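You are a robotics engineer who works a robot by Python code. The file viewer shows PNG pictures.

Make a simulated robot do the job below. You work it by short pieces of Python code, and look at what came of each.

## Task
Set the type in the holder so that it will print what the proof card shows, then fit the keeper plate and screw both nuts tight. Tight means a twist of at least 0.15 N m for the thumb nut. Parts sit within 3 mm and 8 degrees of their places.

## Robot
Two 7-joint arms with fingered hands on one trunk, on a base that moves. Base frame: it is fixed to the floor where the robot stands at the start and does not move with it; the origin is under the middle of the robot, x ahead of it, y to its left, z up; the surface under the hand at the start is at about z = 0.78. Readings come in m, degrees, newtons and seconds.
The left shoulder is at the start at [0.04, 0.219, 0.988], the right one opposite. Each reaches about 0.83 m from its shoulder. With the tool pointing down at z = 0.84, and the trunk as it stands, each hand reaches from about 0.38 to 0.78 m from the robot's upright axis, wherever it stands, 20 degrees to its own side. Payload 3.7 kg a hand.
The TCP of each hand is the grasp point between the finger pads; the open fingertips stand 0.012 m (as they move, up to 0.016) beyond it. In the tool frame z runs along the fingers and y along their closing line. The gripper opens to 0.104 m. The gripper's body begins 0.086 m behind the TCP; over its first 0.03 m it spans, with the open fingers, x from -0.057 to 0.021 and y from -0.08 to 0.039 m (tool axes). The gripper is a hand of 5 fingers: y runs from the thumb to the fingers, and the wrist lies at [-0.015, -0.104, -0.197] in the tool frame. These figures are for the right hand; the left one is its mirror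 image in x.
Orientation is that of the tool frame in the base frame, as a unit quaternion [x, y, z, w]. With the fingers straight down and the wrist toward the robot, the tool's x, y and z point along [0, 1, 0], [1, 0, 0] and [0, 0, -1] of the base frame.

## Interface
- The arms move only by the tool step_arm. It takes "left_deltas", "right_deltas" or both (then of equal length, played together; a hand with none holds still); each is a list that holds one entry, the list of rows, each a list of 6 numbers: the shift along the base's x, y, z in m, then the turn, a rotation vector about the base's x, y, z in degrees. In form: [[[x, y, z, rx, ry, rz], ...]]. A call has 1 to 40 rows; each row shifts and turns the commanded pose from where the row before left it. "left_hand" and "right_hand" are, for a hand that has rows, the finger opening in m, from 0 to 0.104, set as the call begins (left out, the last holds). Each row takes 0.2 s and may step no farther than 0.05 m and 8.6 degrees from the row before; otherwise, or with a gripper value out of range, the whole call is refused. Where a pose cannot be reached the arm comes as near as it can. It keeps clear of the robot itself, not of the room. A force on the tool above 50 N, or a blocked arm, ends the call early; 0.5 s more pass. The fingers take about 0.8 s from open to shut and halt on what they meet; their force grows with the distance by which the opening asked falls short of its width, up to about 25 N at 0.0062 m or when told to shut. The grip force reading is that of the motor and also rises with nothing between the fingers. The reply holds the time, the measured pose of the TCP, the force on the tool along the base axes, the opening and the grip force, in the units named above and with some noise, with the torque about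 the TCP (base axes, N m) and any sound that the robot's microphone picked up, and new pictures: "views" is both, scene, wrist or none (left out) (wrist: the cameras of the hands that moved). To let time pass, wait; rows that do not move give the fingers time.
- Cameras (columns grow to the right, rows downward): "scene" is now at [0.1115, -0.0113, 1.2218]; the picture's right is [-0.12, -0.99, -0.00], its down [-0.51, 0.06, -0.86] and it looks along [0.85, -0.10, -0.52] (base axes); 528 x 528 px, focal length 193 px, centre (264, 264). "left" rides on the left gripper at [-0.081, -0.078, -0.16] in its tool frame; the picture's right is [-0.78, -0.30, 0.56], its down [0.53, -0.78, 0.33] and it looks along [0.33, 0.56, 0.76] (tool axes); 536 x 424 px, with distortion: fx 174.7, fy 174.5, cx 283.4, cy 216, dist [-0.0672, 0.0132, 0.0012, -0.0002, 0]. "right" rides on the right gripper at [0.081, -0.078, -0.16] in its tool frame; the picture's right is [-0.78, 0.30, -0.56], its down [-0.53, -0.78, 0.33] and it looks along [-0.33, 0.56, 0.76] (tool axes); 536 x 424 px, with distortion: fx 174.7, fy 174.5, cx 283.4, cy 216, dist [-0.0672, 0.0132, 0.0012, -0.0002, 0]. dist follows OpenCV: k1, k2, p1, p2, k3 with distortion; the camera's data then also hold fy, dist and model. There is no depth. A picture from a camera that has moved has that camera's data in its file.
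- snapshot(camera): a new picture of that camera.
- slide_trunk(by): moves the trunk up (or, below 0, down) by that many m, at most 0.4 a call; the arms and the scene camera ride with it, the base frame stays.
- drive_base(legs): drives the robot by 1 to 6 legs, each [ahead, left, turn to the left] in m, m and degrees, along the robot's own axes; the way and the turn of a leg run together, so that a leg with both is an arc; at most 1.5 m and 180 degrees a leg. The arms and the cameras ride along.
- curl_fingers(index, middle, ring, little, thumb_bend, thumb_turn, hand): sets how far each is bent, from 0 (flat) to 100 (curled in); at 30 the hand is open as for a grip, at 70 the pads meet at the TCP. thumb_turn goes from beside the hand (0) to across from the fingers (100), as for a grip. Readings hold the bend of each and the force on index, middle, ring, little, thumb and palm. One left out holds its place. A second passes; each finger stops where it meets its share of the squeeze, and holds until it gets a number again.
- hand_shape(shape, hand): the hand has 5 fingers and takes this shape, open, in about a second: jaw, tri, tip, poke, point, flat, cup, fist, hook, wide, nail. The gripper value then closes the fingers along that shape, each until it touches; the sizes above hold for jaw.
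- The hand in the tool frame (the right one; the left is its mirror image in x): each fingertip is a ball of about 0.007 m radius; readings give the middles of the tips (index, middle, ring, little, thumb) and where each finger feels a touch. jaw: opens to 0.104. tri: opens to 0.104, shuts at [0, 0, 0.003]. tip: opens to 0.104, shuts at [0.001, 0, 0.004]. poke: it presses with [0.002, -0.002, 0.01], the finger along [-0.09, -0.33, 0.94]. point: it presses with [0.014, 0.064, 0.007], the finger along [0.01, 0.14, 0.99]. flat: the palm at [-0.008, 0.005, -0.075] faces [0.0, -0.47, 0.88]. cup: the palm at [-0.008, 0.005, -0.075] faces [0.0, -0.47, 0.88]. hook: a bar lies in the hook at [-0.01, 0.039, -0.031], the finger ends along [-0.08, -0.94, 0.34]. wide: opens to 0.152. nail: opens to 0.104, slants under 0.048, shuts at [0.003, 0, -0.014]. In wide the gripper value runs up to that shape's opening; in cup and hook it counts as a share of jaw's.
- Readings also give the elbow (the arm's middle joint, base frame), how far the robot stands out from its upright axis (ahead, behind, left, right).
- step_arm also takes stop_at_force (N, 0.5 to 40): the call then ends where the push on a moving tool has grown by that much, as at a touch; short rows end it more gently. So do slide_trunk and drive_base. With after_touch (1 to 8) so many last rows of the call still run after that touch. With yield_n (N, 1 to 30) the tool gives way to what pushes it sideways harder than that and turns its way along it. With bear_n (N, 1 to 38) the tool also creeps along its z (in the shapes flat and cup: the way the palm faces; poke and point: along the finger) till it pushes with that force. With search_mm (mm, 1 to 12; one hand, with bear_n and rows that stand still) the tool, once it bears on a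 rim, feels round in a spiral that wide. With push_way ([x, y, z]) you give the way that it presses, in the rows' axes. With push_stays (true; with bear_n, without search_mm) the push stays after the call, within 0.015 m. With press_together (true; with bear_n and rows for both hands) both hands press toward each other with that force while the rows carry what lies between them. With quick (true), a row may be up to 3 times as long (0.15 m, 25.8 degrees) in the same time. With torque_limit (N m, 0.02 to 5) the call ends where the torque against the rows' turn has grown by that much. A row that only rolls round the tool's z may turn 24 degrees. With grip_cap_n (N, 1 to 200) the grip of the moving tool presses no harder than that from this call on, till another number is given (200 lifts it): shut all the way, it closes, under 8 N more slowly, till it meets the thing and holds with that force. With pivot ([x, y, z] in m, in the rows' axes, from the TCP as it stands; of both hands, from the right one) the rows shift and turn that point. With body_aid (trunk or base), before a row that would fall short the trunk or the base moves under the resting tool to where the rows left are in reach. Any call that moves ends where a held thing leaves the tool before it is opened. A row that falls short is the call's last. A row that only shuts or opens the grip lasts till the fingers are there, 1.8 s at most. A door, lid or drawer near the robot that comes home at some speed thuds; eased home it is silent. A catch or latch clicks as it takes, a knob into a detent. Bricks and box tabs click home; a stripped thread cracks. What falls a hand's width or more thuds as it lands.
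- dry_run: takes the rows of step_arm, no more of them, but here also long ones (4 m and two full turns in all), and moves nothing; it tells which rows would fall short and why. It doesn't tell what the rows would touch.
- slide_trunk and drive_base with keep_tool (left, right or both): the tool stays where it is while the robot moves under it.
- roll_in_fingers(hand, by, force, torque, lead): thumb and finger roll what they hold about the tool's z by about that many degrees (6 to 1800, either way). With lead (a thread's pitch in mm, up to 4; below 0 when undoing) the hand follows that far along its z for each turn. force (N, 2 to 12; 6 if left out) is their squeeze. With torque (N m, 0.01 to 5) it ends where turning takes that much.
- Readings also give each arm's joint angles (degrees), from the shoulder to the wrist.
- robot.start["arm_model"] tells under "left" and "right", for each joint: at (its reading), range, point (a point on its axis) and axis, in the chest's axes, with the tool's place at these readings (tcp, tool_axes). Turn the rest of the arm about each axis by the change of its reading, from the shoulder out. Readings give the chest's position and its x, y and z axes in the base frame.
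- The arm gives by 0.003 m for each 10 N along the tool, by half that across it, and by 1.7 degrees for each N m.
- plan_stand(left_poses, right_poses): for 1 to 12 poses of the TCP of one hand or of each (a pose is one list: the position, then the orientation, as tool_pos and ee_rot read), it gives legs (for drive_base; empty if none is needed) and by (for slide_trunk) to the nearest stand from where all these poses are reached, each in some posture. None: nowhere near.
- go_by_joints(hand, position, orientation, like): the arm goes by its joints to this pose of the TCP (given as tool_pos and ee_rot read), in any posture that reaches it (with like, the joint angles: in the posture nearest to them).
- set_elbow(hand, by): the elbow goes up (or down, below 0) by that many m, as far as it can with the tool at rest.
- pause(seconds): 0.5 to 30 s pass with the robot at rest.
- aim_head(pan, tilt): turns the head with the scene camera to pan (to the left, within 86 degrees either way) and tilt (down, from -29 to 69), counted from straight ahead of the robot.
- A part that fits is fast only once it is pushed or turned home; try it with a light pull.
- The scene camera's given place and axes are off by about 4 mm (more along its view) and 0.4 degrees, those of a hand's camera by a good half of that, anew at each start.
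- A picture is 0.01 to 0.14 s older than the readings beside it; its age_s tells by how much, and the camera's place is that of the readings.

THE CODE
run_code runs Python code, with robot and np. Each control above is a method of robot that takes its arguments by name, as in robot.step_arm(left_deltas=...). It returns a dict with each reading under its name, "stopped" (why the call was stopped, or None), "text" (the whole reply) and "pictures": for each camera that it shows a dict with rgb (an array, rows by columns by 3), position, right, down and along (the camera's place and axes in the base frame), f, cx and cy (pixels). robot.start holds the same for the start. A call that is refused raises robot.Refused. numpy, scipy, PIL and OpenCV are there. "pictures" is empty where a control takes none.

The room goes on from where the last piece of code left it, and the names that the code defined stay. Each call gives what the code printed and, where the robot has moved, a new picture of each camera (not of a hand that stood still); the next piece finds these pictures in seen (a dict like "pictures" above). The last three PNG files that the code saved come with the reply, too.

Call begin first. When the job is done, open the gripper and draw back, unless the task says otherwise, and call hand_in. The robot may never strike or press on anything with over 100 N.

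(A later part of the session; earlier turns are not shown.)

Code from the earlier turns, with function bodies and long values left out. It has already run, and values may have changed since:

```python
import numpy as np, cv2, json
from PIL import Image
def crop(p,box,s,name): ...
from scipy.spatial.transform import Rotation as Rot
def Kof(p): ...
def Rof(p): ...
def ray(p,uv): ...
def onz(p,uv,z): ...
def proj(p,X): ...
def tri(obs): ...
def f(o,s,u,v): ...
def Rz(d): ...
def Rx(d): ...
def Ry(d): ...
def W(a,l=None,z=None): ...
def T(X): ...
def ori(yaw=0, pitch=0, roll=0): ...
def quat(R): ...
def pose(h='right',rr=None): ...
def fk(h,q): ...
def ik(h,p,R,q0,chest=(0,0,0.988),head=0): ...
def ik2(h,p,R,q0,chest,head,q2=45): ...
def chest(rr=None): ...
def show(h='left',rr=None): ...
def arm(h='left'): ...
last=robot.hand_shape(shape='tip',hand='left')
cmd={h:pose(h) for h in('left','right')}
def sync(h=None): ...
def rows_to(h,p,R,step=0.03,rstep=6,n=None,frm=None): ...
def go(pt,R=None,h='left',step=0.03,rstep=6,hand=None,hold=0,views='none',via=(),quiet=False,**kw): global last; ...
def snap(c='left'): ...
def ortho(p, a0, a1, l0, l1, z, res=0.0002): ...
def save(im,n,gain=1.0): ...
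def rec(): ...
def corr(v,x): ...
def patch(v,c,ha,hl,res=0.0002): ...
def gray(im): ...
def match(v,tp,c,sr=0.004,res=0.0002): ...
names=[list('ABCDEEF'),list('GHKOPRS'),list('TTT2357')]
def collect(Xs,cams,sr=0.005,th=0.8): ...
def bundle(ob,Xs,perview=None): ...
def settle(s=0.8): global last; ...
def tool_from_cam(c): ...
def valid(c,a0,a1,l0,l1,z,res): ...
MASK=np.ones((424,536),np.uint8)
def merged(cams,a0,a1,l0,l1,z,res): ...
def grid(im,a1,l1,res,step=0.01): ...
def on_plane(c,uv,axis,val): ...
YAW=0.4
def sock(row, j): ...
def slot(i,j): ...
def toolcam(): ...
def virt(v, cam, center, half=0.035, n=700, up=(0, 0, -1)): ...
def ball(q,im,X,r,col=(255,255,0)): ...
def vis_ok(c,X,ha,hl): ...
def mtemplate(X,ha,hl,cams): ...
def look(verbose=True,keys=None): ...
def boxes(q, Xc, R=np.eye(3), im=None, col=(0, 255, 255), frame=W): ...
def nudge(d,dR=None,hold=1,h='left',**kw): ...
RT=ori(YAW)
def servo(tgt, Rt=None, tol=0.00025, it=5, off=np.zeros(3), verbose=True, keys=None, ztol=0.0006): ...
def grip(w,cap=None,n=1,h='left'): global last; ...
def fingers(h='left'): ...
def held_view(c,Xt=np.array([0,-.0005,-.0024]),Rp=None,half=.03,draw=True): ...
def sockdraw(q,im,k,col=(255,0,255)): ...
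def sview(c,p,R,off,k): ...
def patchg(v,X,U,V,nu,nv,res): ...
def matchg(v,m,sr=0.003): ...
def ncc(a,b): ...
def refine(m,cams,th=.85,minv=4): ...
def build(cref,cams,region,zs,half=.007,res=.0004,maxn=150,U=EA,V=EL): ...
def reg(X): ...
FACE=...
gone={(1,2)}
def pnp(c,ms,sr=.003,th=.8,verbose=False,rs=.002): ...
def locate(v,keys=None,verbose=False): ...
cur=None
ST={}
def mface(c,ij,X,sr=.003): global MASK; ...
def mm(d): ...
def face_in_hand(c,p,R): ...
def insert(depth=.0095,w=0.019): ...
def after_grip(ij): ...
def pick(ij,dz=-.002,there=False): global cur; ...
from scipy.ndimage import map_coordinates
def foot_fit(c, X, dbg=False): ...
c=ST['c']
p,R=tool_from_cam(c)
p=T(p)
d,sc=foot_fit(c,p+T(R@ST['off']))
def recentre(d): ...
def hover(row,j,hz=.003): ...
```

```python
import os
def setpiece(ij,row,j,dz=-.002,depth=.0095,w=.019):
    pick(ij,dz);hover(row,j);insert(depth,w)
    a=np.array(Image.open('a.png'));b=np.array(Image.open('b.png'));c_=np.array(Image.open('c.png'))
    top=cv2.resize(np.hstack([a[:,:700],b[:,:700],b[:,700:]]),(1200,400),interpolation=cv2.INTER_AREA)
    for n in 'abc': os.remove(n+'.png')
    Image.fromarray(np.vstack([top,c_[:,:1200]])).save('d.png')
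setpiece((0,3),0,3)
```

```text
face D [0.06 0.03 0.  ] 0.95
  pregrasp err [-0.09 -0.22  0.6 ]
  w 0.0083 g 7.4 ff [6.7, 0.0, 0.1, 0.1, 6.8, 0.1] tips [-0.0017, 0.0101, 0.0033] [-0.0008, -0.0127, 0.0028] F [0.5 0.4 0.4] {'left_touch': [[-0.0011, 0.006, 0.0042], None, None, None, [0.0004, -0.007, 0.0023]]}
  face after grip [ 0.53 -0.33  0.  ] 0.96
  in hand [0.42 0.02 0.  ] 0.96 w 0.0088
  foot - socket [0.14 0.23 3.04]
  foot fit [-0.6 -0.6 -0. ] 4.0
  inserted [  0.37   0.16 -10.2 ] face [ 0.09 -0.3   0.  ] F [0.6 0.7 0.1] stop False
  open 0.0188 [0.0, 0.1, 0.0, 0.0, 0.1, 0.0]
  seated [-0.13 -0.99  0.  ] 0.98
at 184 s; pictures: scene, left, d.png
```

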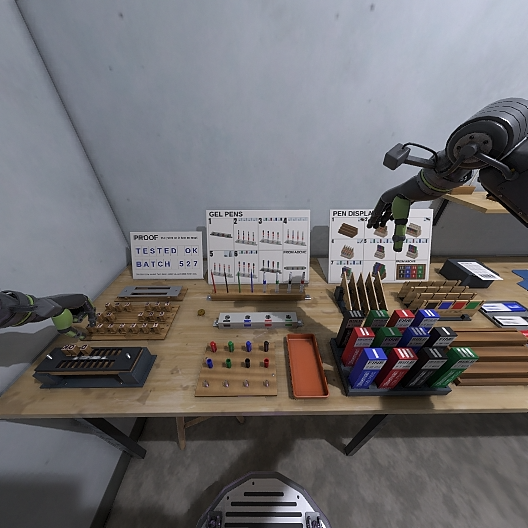

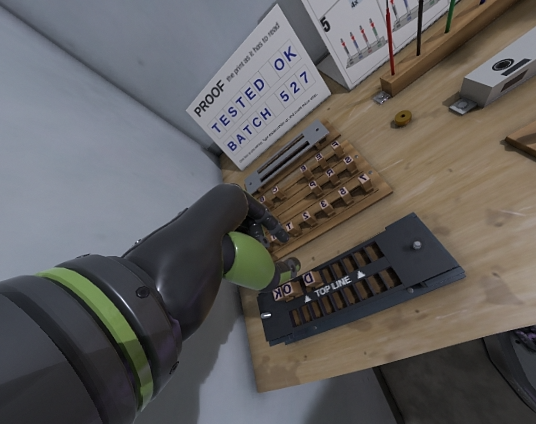

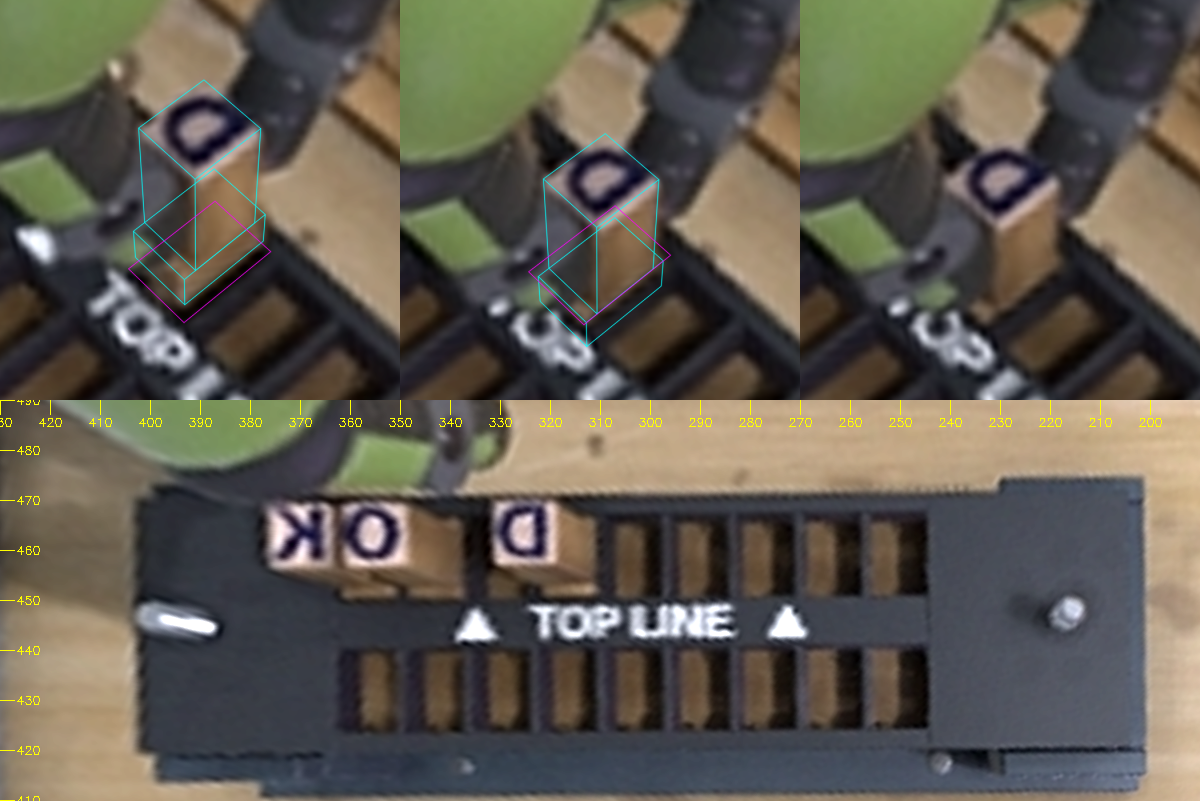

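```python
setpiece((0,4),0,4);os.rename('d.png','e.png')
setpiece((2,2),0,5)
```

```text
face E [0.   0.01 0.  ] 0.97
  pregrasp err [-0.32  0.26 -0.52]
  w 0.0087 g 7.5 ff [6.9, 0.0, 0.0, 0.1, 6.6, 0.1] tips [-0.0011, 0.0111, 0.0045] [-0.0001, -0.0133, 0.0017] F [ 1.1  0.5 -0.5] {'left_touch': [[-0.0009, 0.0059, 0.0046], None, None, None, [0.0002, -0.0071, 0.0034]]}
  face after grip [1.42 0.23 0.  ] 0.94
  in hand [0.88 0.32 0.  ] 0.95 w 0.0094
  foot - socket [0.13 0.02 2.95]
  foot fit [-1.5 -0.6 -0. ] 3.7
  inserted [ 0.51 -0.03 -9.53] face [ 0.19 -0.16  0.  ] F [-0.2  0.5 -0.6] stop False
  open 0.0163 [0.1, 0.0, 0.0, 0.0, 0.1, 0.0]
  seated [-0.61 -0.84  0.  ] 0.96
face T [ 0.14 -0.04  0.  ] 0.97
  pregrasp err [-0.01 -0.02  0.53]
  w 0.007 g 7.2 ff [6.9, 0.0, 0.1, 0.0, 6.9, 0.0] tips [-0.0001, 0.0116, 0.0047] [-0.0003, -0.0111, 0.0032] F [ 0.1 -0.3  1.1] {'left_touch': [[-0.0014, 0.0079, 0.0044], None, None, None, [-0.0001, -0.0051, 0.003]]}
  face after grip [2.84 0.01 0.  ] 0.94
  in hand [2.52 0.31 0.  ] 0.96 w 0.0068
Traceback (most recent call last):
  File "code39", line 3, in <module>
    setpiece((2,2),0,5)
    ~~~~~~~~^^^^^^^^^^^
  File "code38", line 4, in setpiece
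    pick(ij,dz);hover(row,j);insert(depth,w)
                ~~~~~^^^^^^^
  File "code37", line 13, in hover
    assert d is not None and sc>.6 and np.abs(d).max()<.0022
           ^^^^^^^^^^^^^^^^^^^^^^^^^^^^^^^^^^^^^^^^^^^^^^^^^
AssertionError
at 217 s; pictures: scene, left, e.png
```

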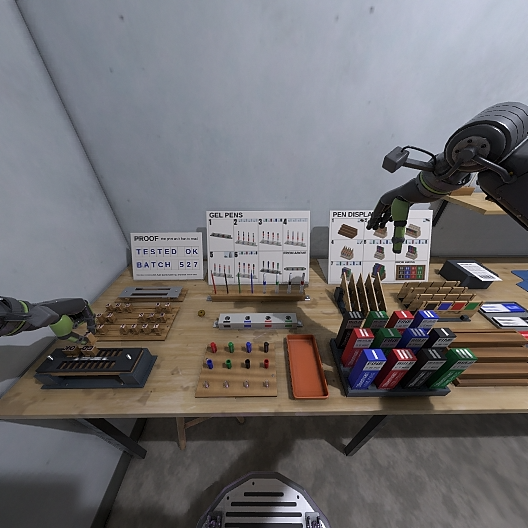

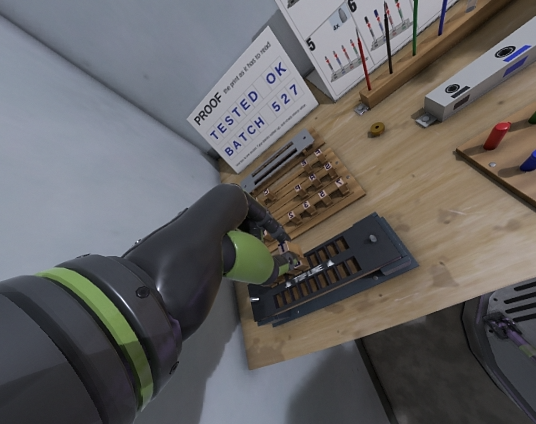

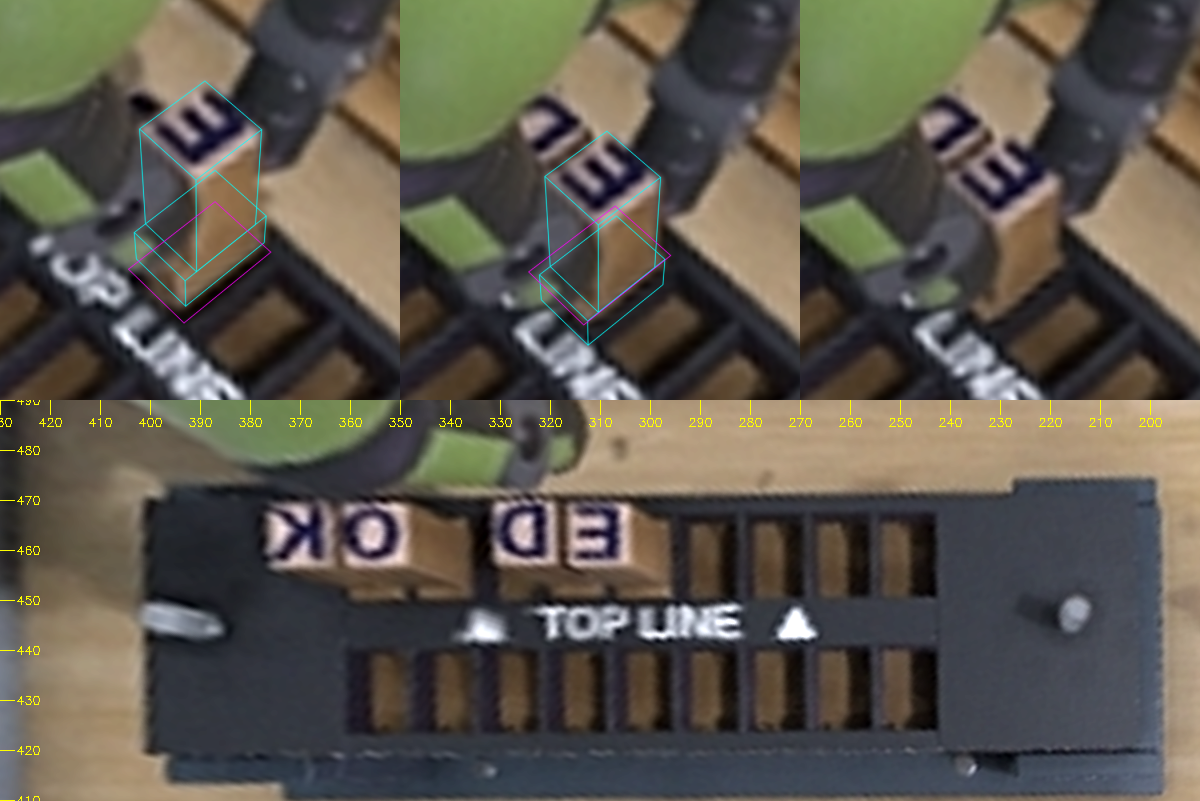

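```python
c,p,R=look(False);k=ST['k'];ST['off']=ST['off']+R.T@W([.0008,0,0]);off=ST['off']
e=k+[0,0,.039]-(p+T(R@off))
nudge([e[0],e[1],0],hold=0);nudge([0,0,e[2]-.039+.004],step=.01,stop_at_force=3);print(last['stopped'])
settle(.5);recentre(np.zeros(3));fingers()
c=ST['c'];p,R=tool_from_cam(c);d,sc=foot_fit(c,T(p)+T(R@off));print('  foot fit',mm(d),round(sc,1),face_in_hand(c,T(p),R))
```

```text
None
  foot - socket [-0.18  0.17  3.13]
  w 0.0068 g 7.6 ff [7.4, 0.0, 0.0, 0.1, 7.3, 0.0] tips [-0.0001, 0.0116, 0.0047] [-0.0003, -0.0111, 0.0032] F [-0.5  0.3 -0.2] {'left_touch': [[0.0001, 0.0071, 0.0042], None, None, None, [-0.0001, -0.0058, 0.004]]}
  foot fit [-0.  -0.1 -0. ] 3.9 (array([0.0014, 0.0004, 0.    ]), 0.958038330078125)
at 223 s; pictures: scene, left, a.png
```

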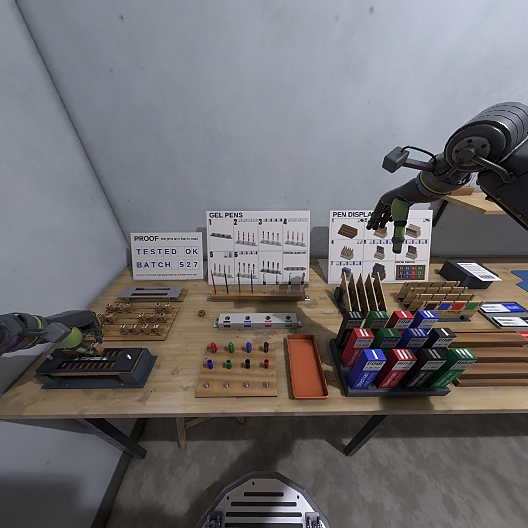

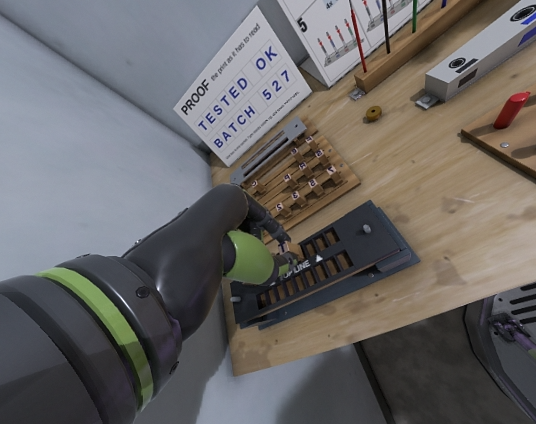

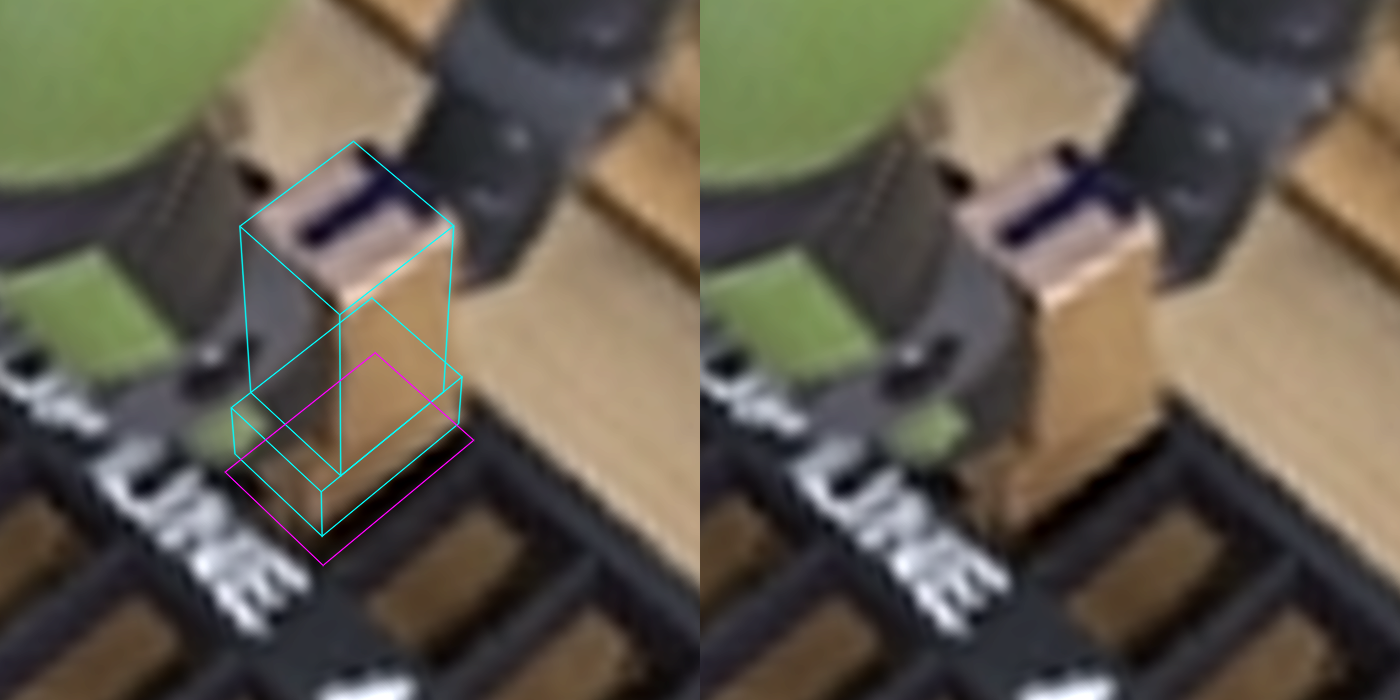

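```python
def combine():
    a=np.array(Image.open('a.png'));b=np.array(Image.open('b.png'));c_=np.array(Image.open('c.png'))
    top=cv2.resize(np.hstack([a[:,:700],b[:,:700],b[:,700:]]),(1200,400),interpolation=cv2.INTER_AREA)
    for n in 'abc': os.remove(n+'.png')
    Image.fromarray(np.vstack([top,c_[:,:1200]])).save('d.png')
ST['off']=ST['off']+ST['R'].T@W([-.0002,0,0])
insert();combine()
GA=-.0004
def pick(ij,dz=-.002,there=False):
    global cur
    cur=ij;s=slot(*ij);p0=T(cmd['left'][0])
    zt=max(p0[2],.895)
    if not there:
        go(s+[0,0,.024],hand=0.022,via=[[p0[0],p0[1],zt],[s[0],s[1],.875]],hold=1,quiet=True);assert not last['stopped'],last['stopped']
        settle(.5)
    c,p,R=look(False)
    d,sc=mface(c,ij,s);print('face',names[ij[0]][ij[1]],mm(d),round(sc,2))
    assert d is not None and np.abs(d).max()<.0012
    e=s+[GA,0,.022]-p;er=Rot.from_matrix(RT@R.T).as_rotvec(degrees=True)
    assert np.abs(e).max()<.008
    dR=Rot.from_rotvec(er,degrees=True).as_matrix()
    nudge(e,dR,hold=0);nudge([0,0,-.022+dz],step=.008,stop_at_force=4);assert not last['stopped'],last['stopped']
    settle(.5)
    c,p,R=servo(s+[GA,0,dz],tol=.0005,it=2,verbose=False,ztol=.0007);print('  pregrasp err',mm(s+[GA,0,dz]-p),'tips',last['left_fingertips'][0],last['left_fingertips'][4],'elbow',T(last['left_elbow']).round(3))
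    grip(0.0,cap=7.5);fingers()
    after_grip(ij)
def hover(row,j,hz=.003):
    k=sock(row,j);ST['k']=k;p0=T(cmd['left'][0]);off=ST['off']
    zt=.915
    go(k+[0,0,.070],via=[[p0[0],p0[1],zt]],hold=1,quiet=True);assert not last['stopped'],last['stopped']
    settle(.5);c,p,R=look(False)
    d,sc=face_in_hand(c,p,R);print('  in hand',mm(d),round(sc,2),'w',last['left_gripper_width'])
    assert d is not None and sc>.6 and np.abs(d).max()<.0027
    ST['off']=off=off+R.T@W(d*np.array([.3,.3,0]))
    e=k+[0,0,.039]-(p+T(R@off));assert np.abs(e).max()<.008,e
    nudge([e[0],e[1],0],hold=0);nudge([0,0,e[2]-.039+hz+.001],step=.01,stop_at_force=3);assert not last['stopped'],last['stopped']
    settle(.5);recentre(np.zeros(3))
    c=ST['c'];p,R=tool_from_cam(c);d,sc=foot_fit(c,T(p)+T(R@off));print('  foot fit',mm(d),round(sc,1))
```

```text
inserted [-0.01  0.07 -9.28] face [1.2  0.05 0.  ] F [-0.6  0.  -0.1] stop False
  open 0.0192 [0.1, 0.0, 0.0, 0.1, 0.0, 0.1]
  seated [-0.   -0.83  0.  ] 0.98
at 230 s; pictures: scene, left, d.png
```

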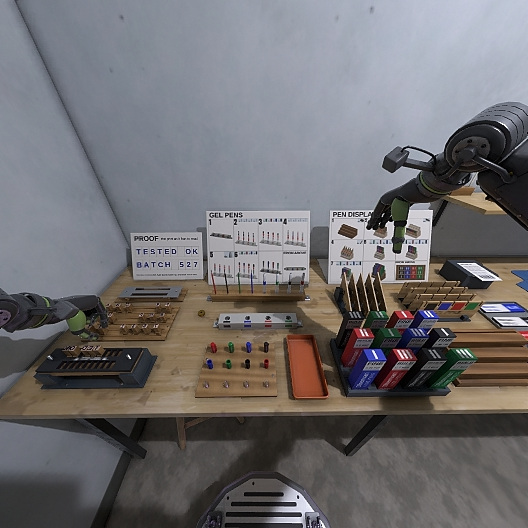

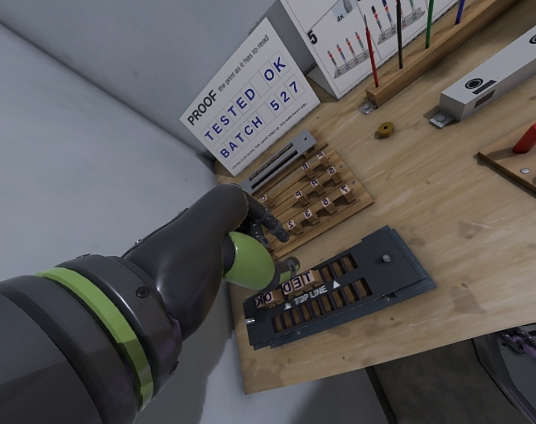

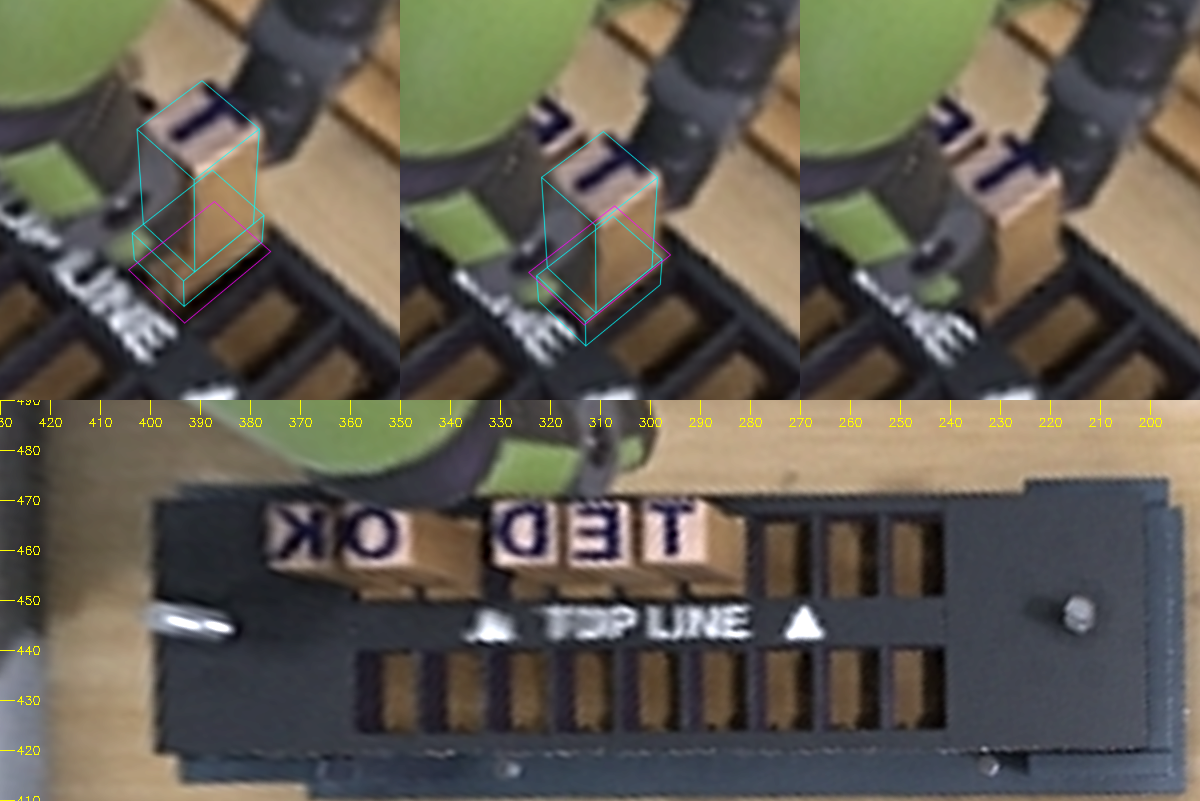

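```python
assert last['left_grasp_force']<1 and pose('left')[0][2]>.89
setpiece((1,6),0,6)
```

```text
face S [ 0.04 -0.1   0.  ] 0.92
  pregrasp err [-0.15 -0.13 -0.26] tips [-0.0005, 0.0175, 0.0039] [0.0004, -0.0188, 0.0037] elbow [0.25  0.374 0.989]
  w 0.0087 g 7.3 ff [6.7, 0.0, 0.1, 0.0, 6.6, 0.1] tips [-0.0007, 0.0099, 0.0044] [-0.0004, -0.0134, 0.0029] F [-0.6 -0.7 -0.1] {'left_touch': [[-0.0009, 0.0058, 0.0043], None, None, None, [-0.0001, -0.0074, 0.0028]]}
  face after grip [-1.29 -0.16  0.  ] 0.92
  in hand [-1.09 -0.07  0.  ] 0.93 w 0.0086
  foot - socket [-0.16 -0.11  2.61]
  foot fit [-1.3 -0.4 -0. ] 4.1
  inserted [-0.15  0.51 -1.47] face [ 1.42 -0.27  0.  ] F [ 0.8 -0.6  2.1] stop True
Traceback (most recent call last):
  File "code42", line 3, in <module>
    setpiece((1,6),0,6)
    ~~~~~~~~^^^^^^^^^^^
  File "code38", line 4, in setpiece
    pick(ij,dz);hover(row,j);insert(depth,w)
                             ~~~~~~^^^^^^^^^
  File "code34", line 40, in insert
    assert e[2]<-depth+.0025 and d is not None and np.abs(d).max()<.002,'not in'
           ^^^^^^^^^^^^^^^^^^^^^^^^^^^^^^^^^^^^^^^^^^^^^^^^^^^^^^^^^^^^
AssertionError: not in
at 249 s; pictures: scene, left, a.png, b.png
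```

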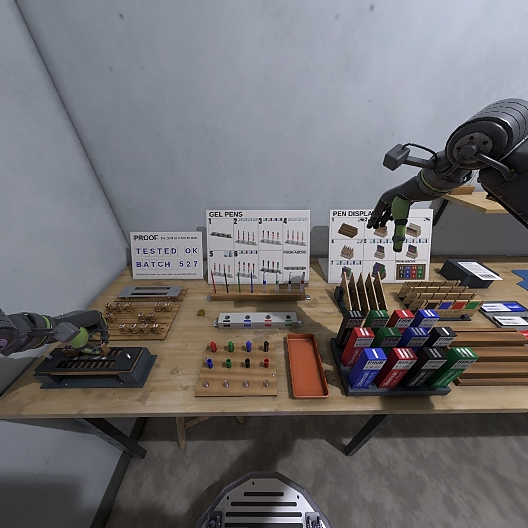

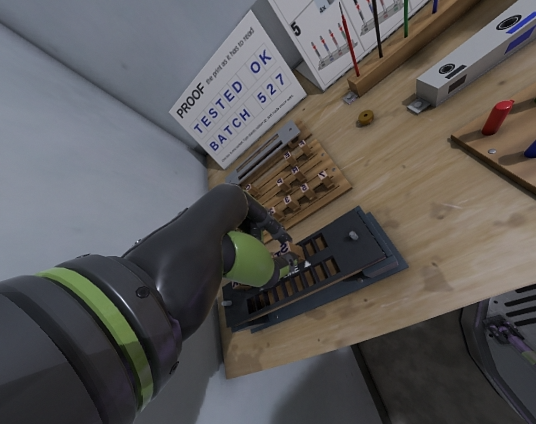

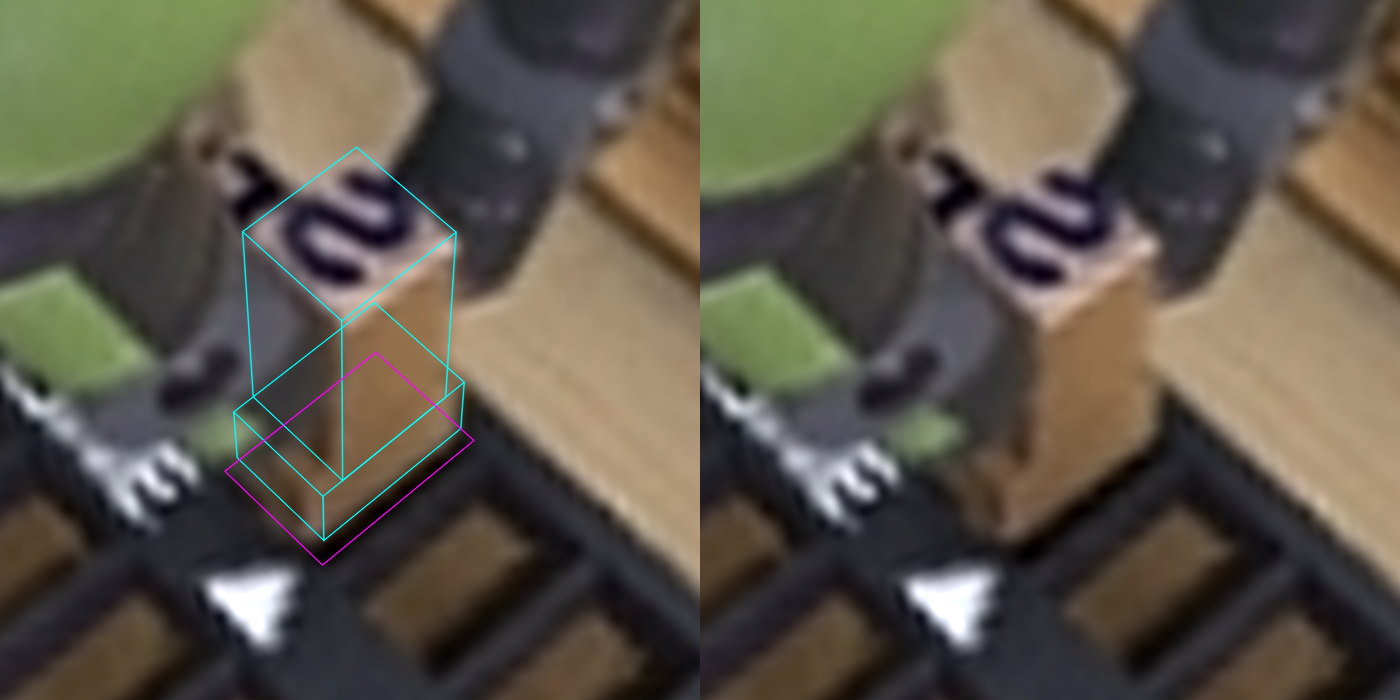

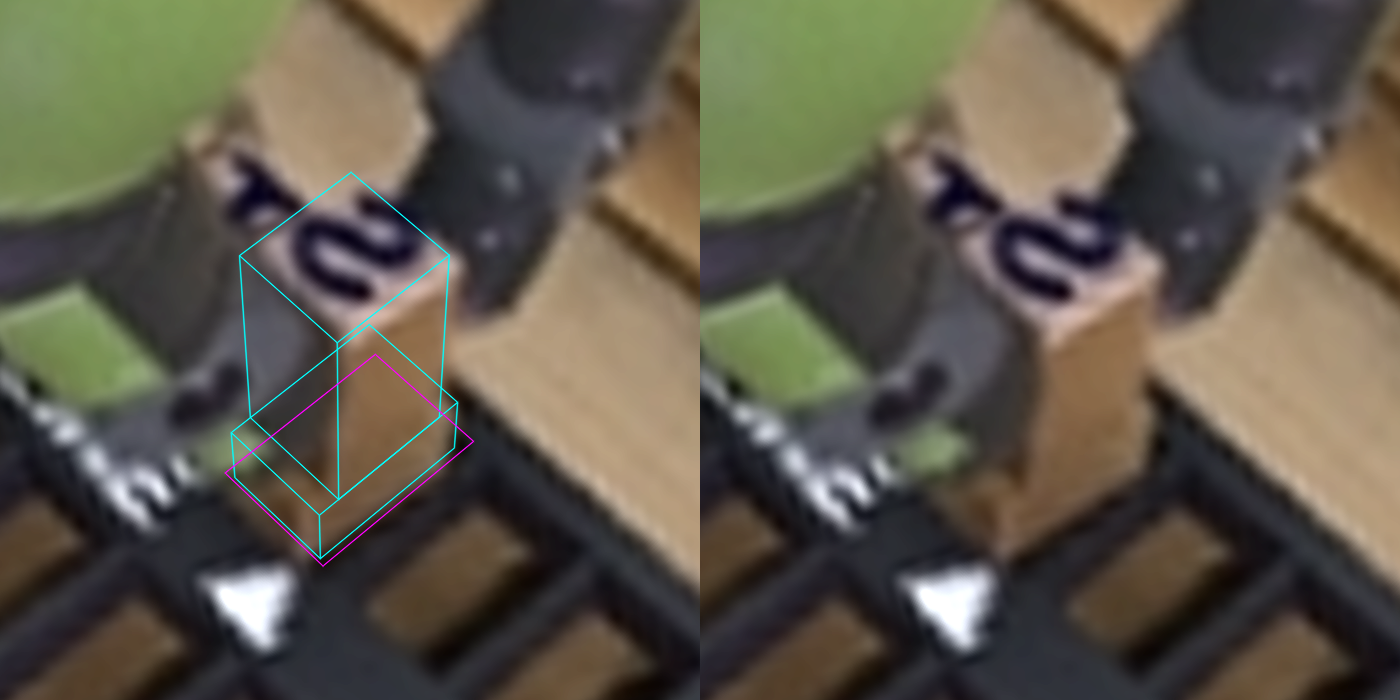

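```python
nudge([0,0,.005],step=.002);settle(.5);fingers()
def footcorr(n=2):
    for i in range(n):
        c,p,R=look(False);d,sc=foot_fit(c,p+T(R@ST['off']));f_,_=face_in_hand(c,p,R)
        d=d+[0,.0004,0];print('  foot fit',mm(d),round(sc,1),'face',mm(f_))
        assert sc>2
        if np.abs(d).max()<.00035 and i>0: break
        recentre(d*.85)
footcorr()
```

```text
w 0.0073 g 7.6 ff [6.7, 0.0, 0.0, 0.0, 6.7, 0.0] tips [-0.0018, 0.0109, 0.0046] [-0.0004, -0.0118, 0.0027] F [0.  0.  0.4] {'left_touch': [[-0.0016, 0.0064, 0.0039], None, None, None, [-0.0004, -0.0073, 0.0034]]}
  foot fit [-1.9 -0.8  0. ] 3.8 face [ 0.77 -0.56  0.  ]
  foot - socket [-0.29  0.02  3.39]
  foot fit [-0.2  0.1  0. ] 3.8 face [1.48 0.39 0.  ]
at 255 s; pictures: scene, left, a.png
```

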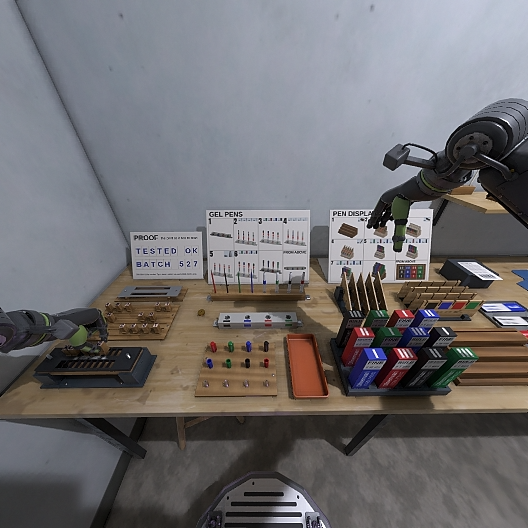

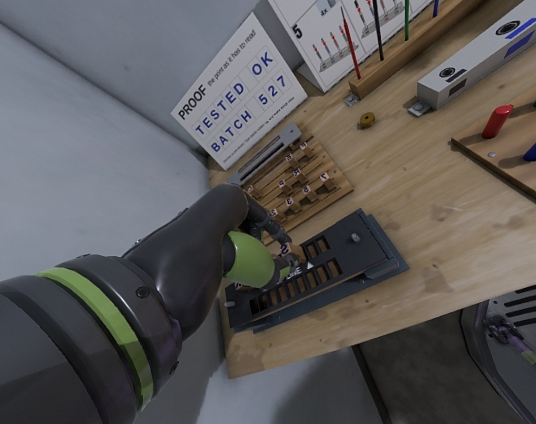

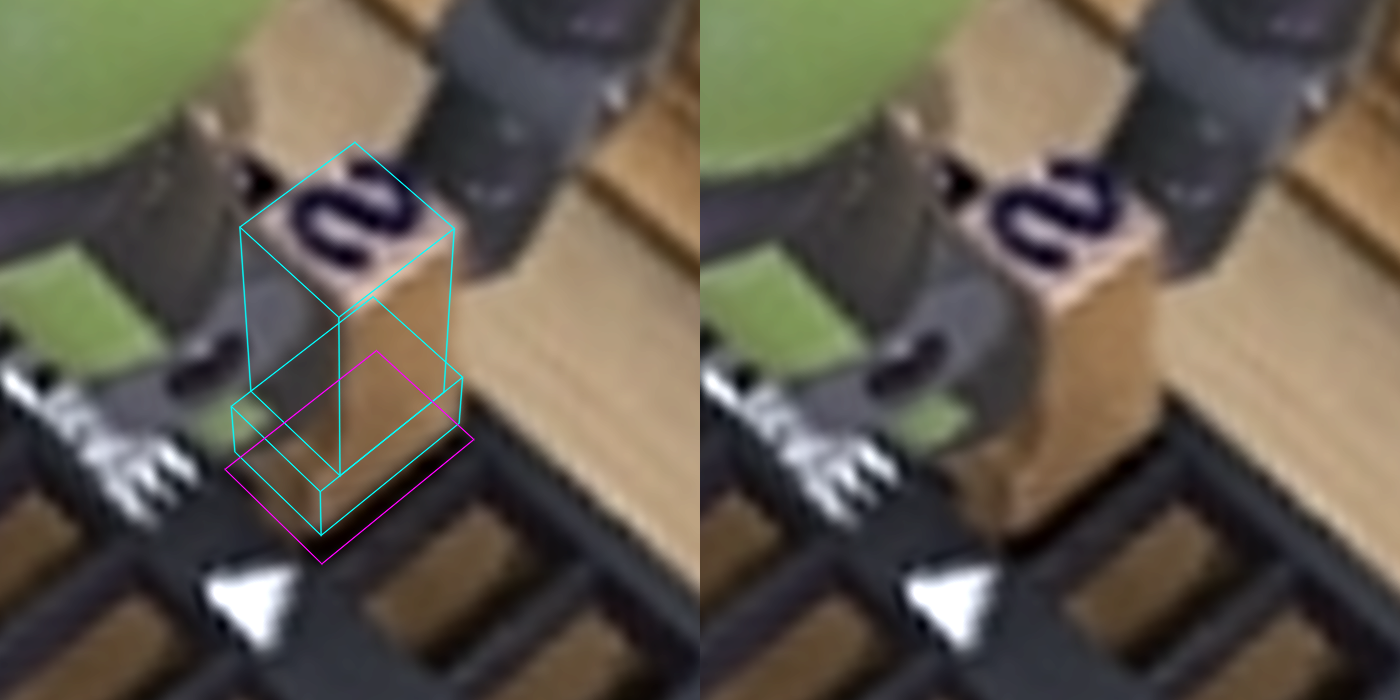

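```python
def foot_fit(c,X,Rq=None):
    Rq=Rz(YAW) if Rq is None else Rq
    rgb=c['rgb'].astype(np.float32);ch=np.sqrt(np.clip(rgb[:,:,0]-0.6*rgb[:,:,2],0,None)+4)
    ha,hl=.0087,.0061;g=.0006
    t=np.linspace(0,1,12)[:,None]
    E=[(np.array([-ha+.001,-hl,0])*(1-t)+np.array([ha-.001,-hl,0])*t,np.array([0,-1.,0]),1.),
       (np.array([-ha,-hl+.0008,0])*(1-t)+np.array([-ha,-hl+.005,0])*t,np.array([-1.,0,0]),.6),
       (np.array([ha,-hl,.0005])*(1-t)+np.array([ha,-hl,.005])*t,np.array([.7,-.7,0]),.5)]
    ds=np.arange(-.003,.00301,.0001);DA,DL=np.meshgrid(ds,ds,indexing='ij');D=np.stack([DA.ravel(),DL.ravel(),0*DA.ravel()],1)
    sc=0
    for P_,n,w in E:
        Q=X+D[:,None]+(P_@Rq.T)[None]
        a=proj(c,W((Q-n*g).reshape(-1,3)));b=proj(c,W((Q+n*g).reshape(-1,3)))
        sc=sc+w*(map_coordinates(ch,a[:,::-1].T,order=3)-map_coordinates(ch,b[:,::-1].T,order=3)).reshape(len(D),-1).mean(1)
    i=sc.argmax();return D[i],float(sc[i])
def face_fit(c,ij,X,tilt=np.eye(3)):
    global MASK
    m=dict(FACE[ij]);m['X']=np.array(X);m['tp']=np.ascontiguousarray(m['tp'][6:-6,5:-5])
    M=MASK;MASK=np.ones_like(M);out=[];ys=np.arange(-12,12.1,1.)
    try:
        for y in ys:
            Q=tilt@Rz(y);m['U']=Q[:,0];m['V']=Q[:,1];out.append(matchg(c,m,.004))
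    finally: MASK=M
    sc=np.array([o[1] for o in out]);i=int(np.clip(sc.argmax(),2,len(ys)-3));pp=np.polyfit(ys[i-2:i+3],sc[i-2:i+3],2)
    return out[i][0],float(np.clip(-pp[1]/2/pp[0],-12,12)),sc[i]
def piece_pose(c,foot0):
    tilt=np.eye(3);foot=foot0.copy()
    for it in range(2):
        F,y,s1=face_fit(c,ST['ij'],foot0+[0,0,.033],tilt)
        d,s2=foot_fit(c,foot0,tilt@Rz(y+YAW));foot=foot0+d
        u=F-foot;u[2]=.033;u/=np.linalg.norm(u);tilt=Rot.from_rotvec(np.cross([0,0,1],u)).as_matrix()
    print('  piece: foot shift',mm(foot-foot0),'lean a,l',np.degrees(u[:2]).round(1),'yaw',round(y,1),'scores',round(s1,2),round(s2,1))
    return foot,tilt,y,s1,s2
def sview(c,p,R,off,k):
    q=virt(c,c,W(k+[0,0,.018]),half=.03,up=(0,0,1))
    im=boxes(q,p+T(R@off)+[0,0,.033],Rz(YAW));sockdraw(q,im,k)
    return np.hstack([im,np.clip(q['rgb']*1.5,0,255)])
def align(n=3):
    k=ST['k']
    for i in range(n):
        c,p,R=look(False);f0=p+T(R@ST['off'])
        foot,tilt,y,s1,s2=piece_pose(c,f0);assert s1>.8 and s2>2
        ST['off']=R.T@W(foot-p);ST['e']=foot-k;ST['c']=c
        rv=Rot.from_matrix(tilt).as_rotvec(degrees=True)
        good=np.abs(ST['e'][:2]).max()<.0004 and abs(y)<1.6 and np.abs(rv).max()<2.5
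        if good or i==n-1: break
        corr_=np.array([-rv[0]*.7 if abs(rv[0])>1.5 else 0,-rv[1]*.7 if abs(rv[1])>1.5 else 0,-y*.9 if abs(y)>1.2 else 0])
        dR=Rot.from_rotvec(W(corr_),degrees=True).as_matrix()
        e=k+[0,0,.003]-(p+T(dR@R@ST['off']));assert np.abs(e).max()<.006
        nudge(e,dR,rstep=3);settle(.5);ST['R']=dR@R
        servo(k+[0,0,.003],off=ST['off'],Rt=ST['R'],tol=.00035,it=2,verbose=False,ztol=.0012)
    print('  foot - socket',mm(ST['e']),'good',good)
    save(sview(c,p,R,ST['off'],k),'a.png')
align()
```

```text
piece: foot shift [-2.5 -0.1  0. ] lean a,l [7.  0.9] yaw 0.1 scores 0.92 3.6
  piece: foot shift [-3.   0.1  0. ] lean a,l [7.2 1.1] yaw 0.9 scores 0.86 2.9
  piece: foot shift [-3.   0.2  0. ] lean a,l [8.1 1.4] yaw 1.5 scores 0.71 2.2
Traceback (most recent call last):
  File "code44", line 55, in <module>
    align()
    ~~~~~^^
  File "code44", line 43, in align
    foot,tilt,y,s1,s2=piece_pose(c,f0);assert s1>.8 and s2>2
                                              ^^^^^^^^^^^^^^
AssertionError
at 261 s; pictures: scene, left
```

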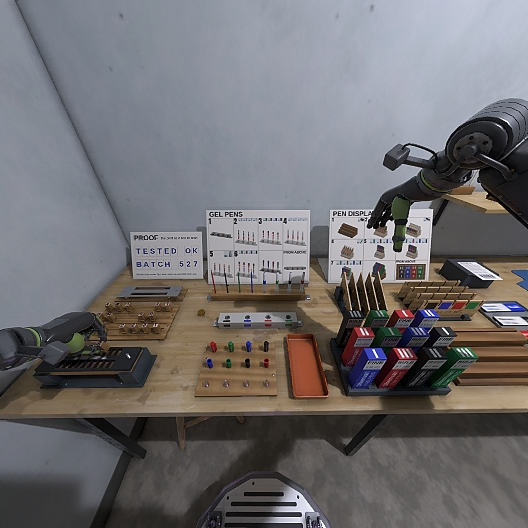

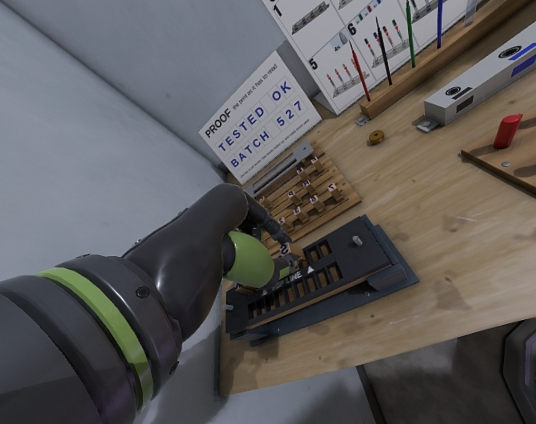

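```python
fingers();c,p,R=look();print(ST['off'])
k=ST['k'];im1=virt(c,c,W(k+[0,0,.018]),half=.03,up=(0,0,1))['rgb']
off=np.array([.0003,-.0012,.0306]);ST['off']=off;ST['R']=RT
dR=RT@R.T;e=k+[0,0,.006]-(p+T(RT@off));print(mm(e))
nudge([0,0,.004]);nudge(e-[0,0,.004],dR,rstep=3);settle(.5)
c,p,R=servo(k+[0,0,.003],off=off,tol=.0004,it=3,ztol=.001);fingers()
save(np.hstack([np.clip(im1*1.5,0,255),sview(c,p,R,off,k)]),'a.png')
```

```text
w 0.0085 g 7.8 ff [6.9, 0.0, 0.1, 0.0, 6.9, 0.0] tips [-0.0011, 0.0102, 0.0046] [0.0007, -0.0131, 0.0021] F [-0.1  0.4  0.1] {'left_touch': [[-0.0008, 0.0049, 0.0045], None, None, None, [-0.0001, -0.0075, 0.0036]]}
  n 69 med 0.1 nbad 7 dx [-0.66 -0.09 -0.14] dr [-0.07 -0.04  0.03]
  vis pos [465.48 282.53 879.94] -cmd [-0.87  0.03 -1.09] ypr [ 0.47 -0.22  9.98]
[-0.0008 -0.0072  0.0312]
[-0.07 -1.62  1.66]
  servo 0 err [-0.61  0.49 -2.66] rot [-0.14  0.18 -0.09]
  servo 1 err [-0.08 -0.24  0.03] rot [-0.14  0.19 -0.1 ]
  w 0.0086 g 7.6 ff [6.8, 0.1, 0.1, 0.0, 6.8, 0.0] tips [-0.0011, 0.0102, 0.0046] [-0.0013, -0.0135, 0.0023] F [-0.7 -0.  -0.3] {'left_touch': [[-0.001, 0.0055, 0.0034], None, None, None, [-0.0017, -0.0071, 0.0034]]}
at 265 s; pictures: scene, left
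```

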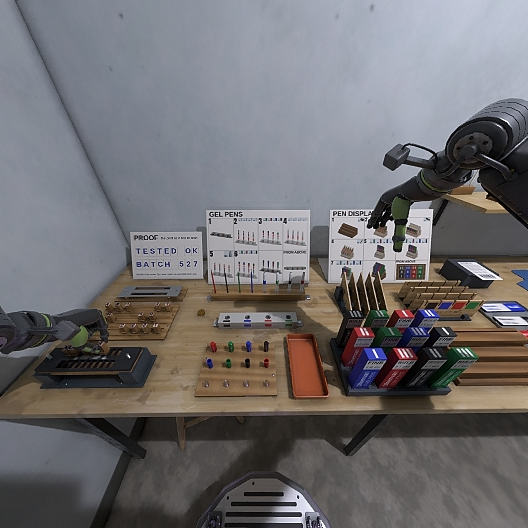

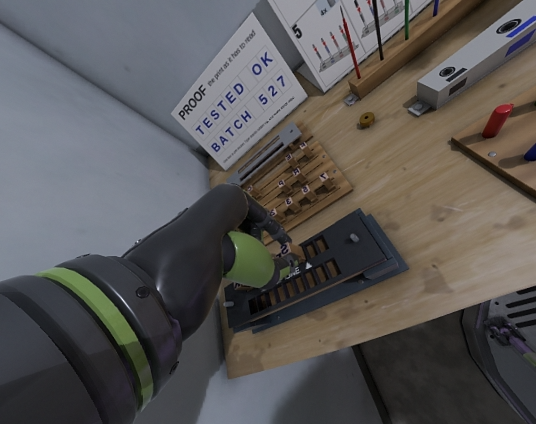

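View /workdir/runs/start0/a.png

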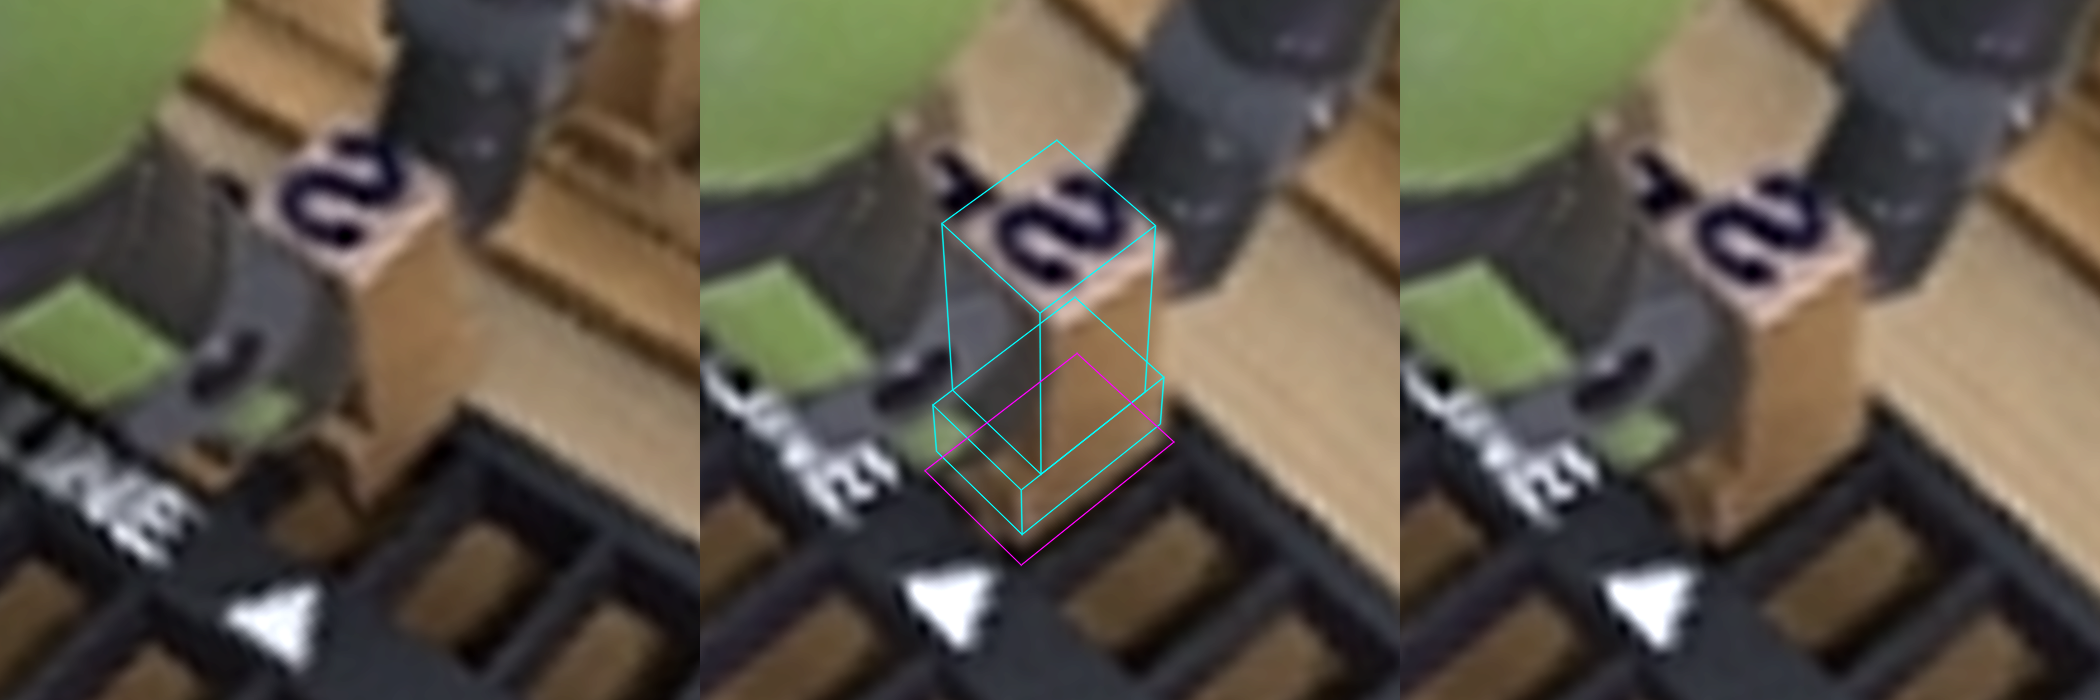

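```python
GAUGE=np.array([.438,.231,.857])
def gview(c,foot,Rq):
    q=virt(c,c,W(foot+[0,0,.015]),half=.025,n=600,up=(0,0,1))
    im=boxes(q,foot+Rq@np.array([0,0,.033]),Rq)
    return np.hstack([im,np.clip(q['rgb']*1.5,0,255)])
nudge([0,0,.03],step=.01)
c,p,R=look(False);e=GAUGE-(p+T(R@ST['off']));nudge([e[0],e[1],0]);nudge([0,0,e[2]],step=.01,stop_at_force=3);settle(.5)
c,p,R=look();f0=p+T(R@ST['off']);foot,tilt,y,s1,s2=piece_pose(c,f0)
save(gview(c,foot,tilt@Rz(y+YAW)),'a.png')
```

```text
n 67 med 0.08 nbad 2 dx [-0.56 -0.24 -0.9 ] dr [-0.05 -0.04 -0.02]
  vis pos [439.16 230.62 887.03] -cmd [-1.31 -0.31 -1.45] ypr [ 0.2   0.15 -0.13]
  piece: foot shift [-1.2 -1.3  0. ] lean a,l [ 3.2 -0.1] yaw -0.7 scores 0.93 4.6
at 269 s; pictures: scene, left, a.png
```

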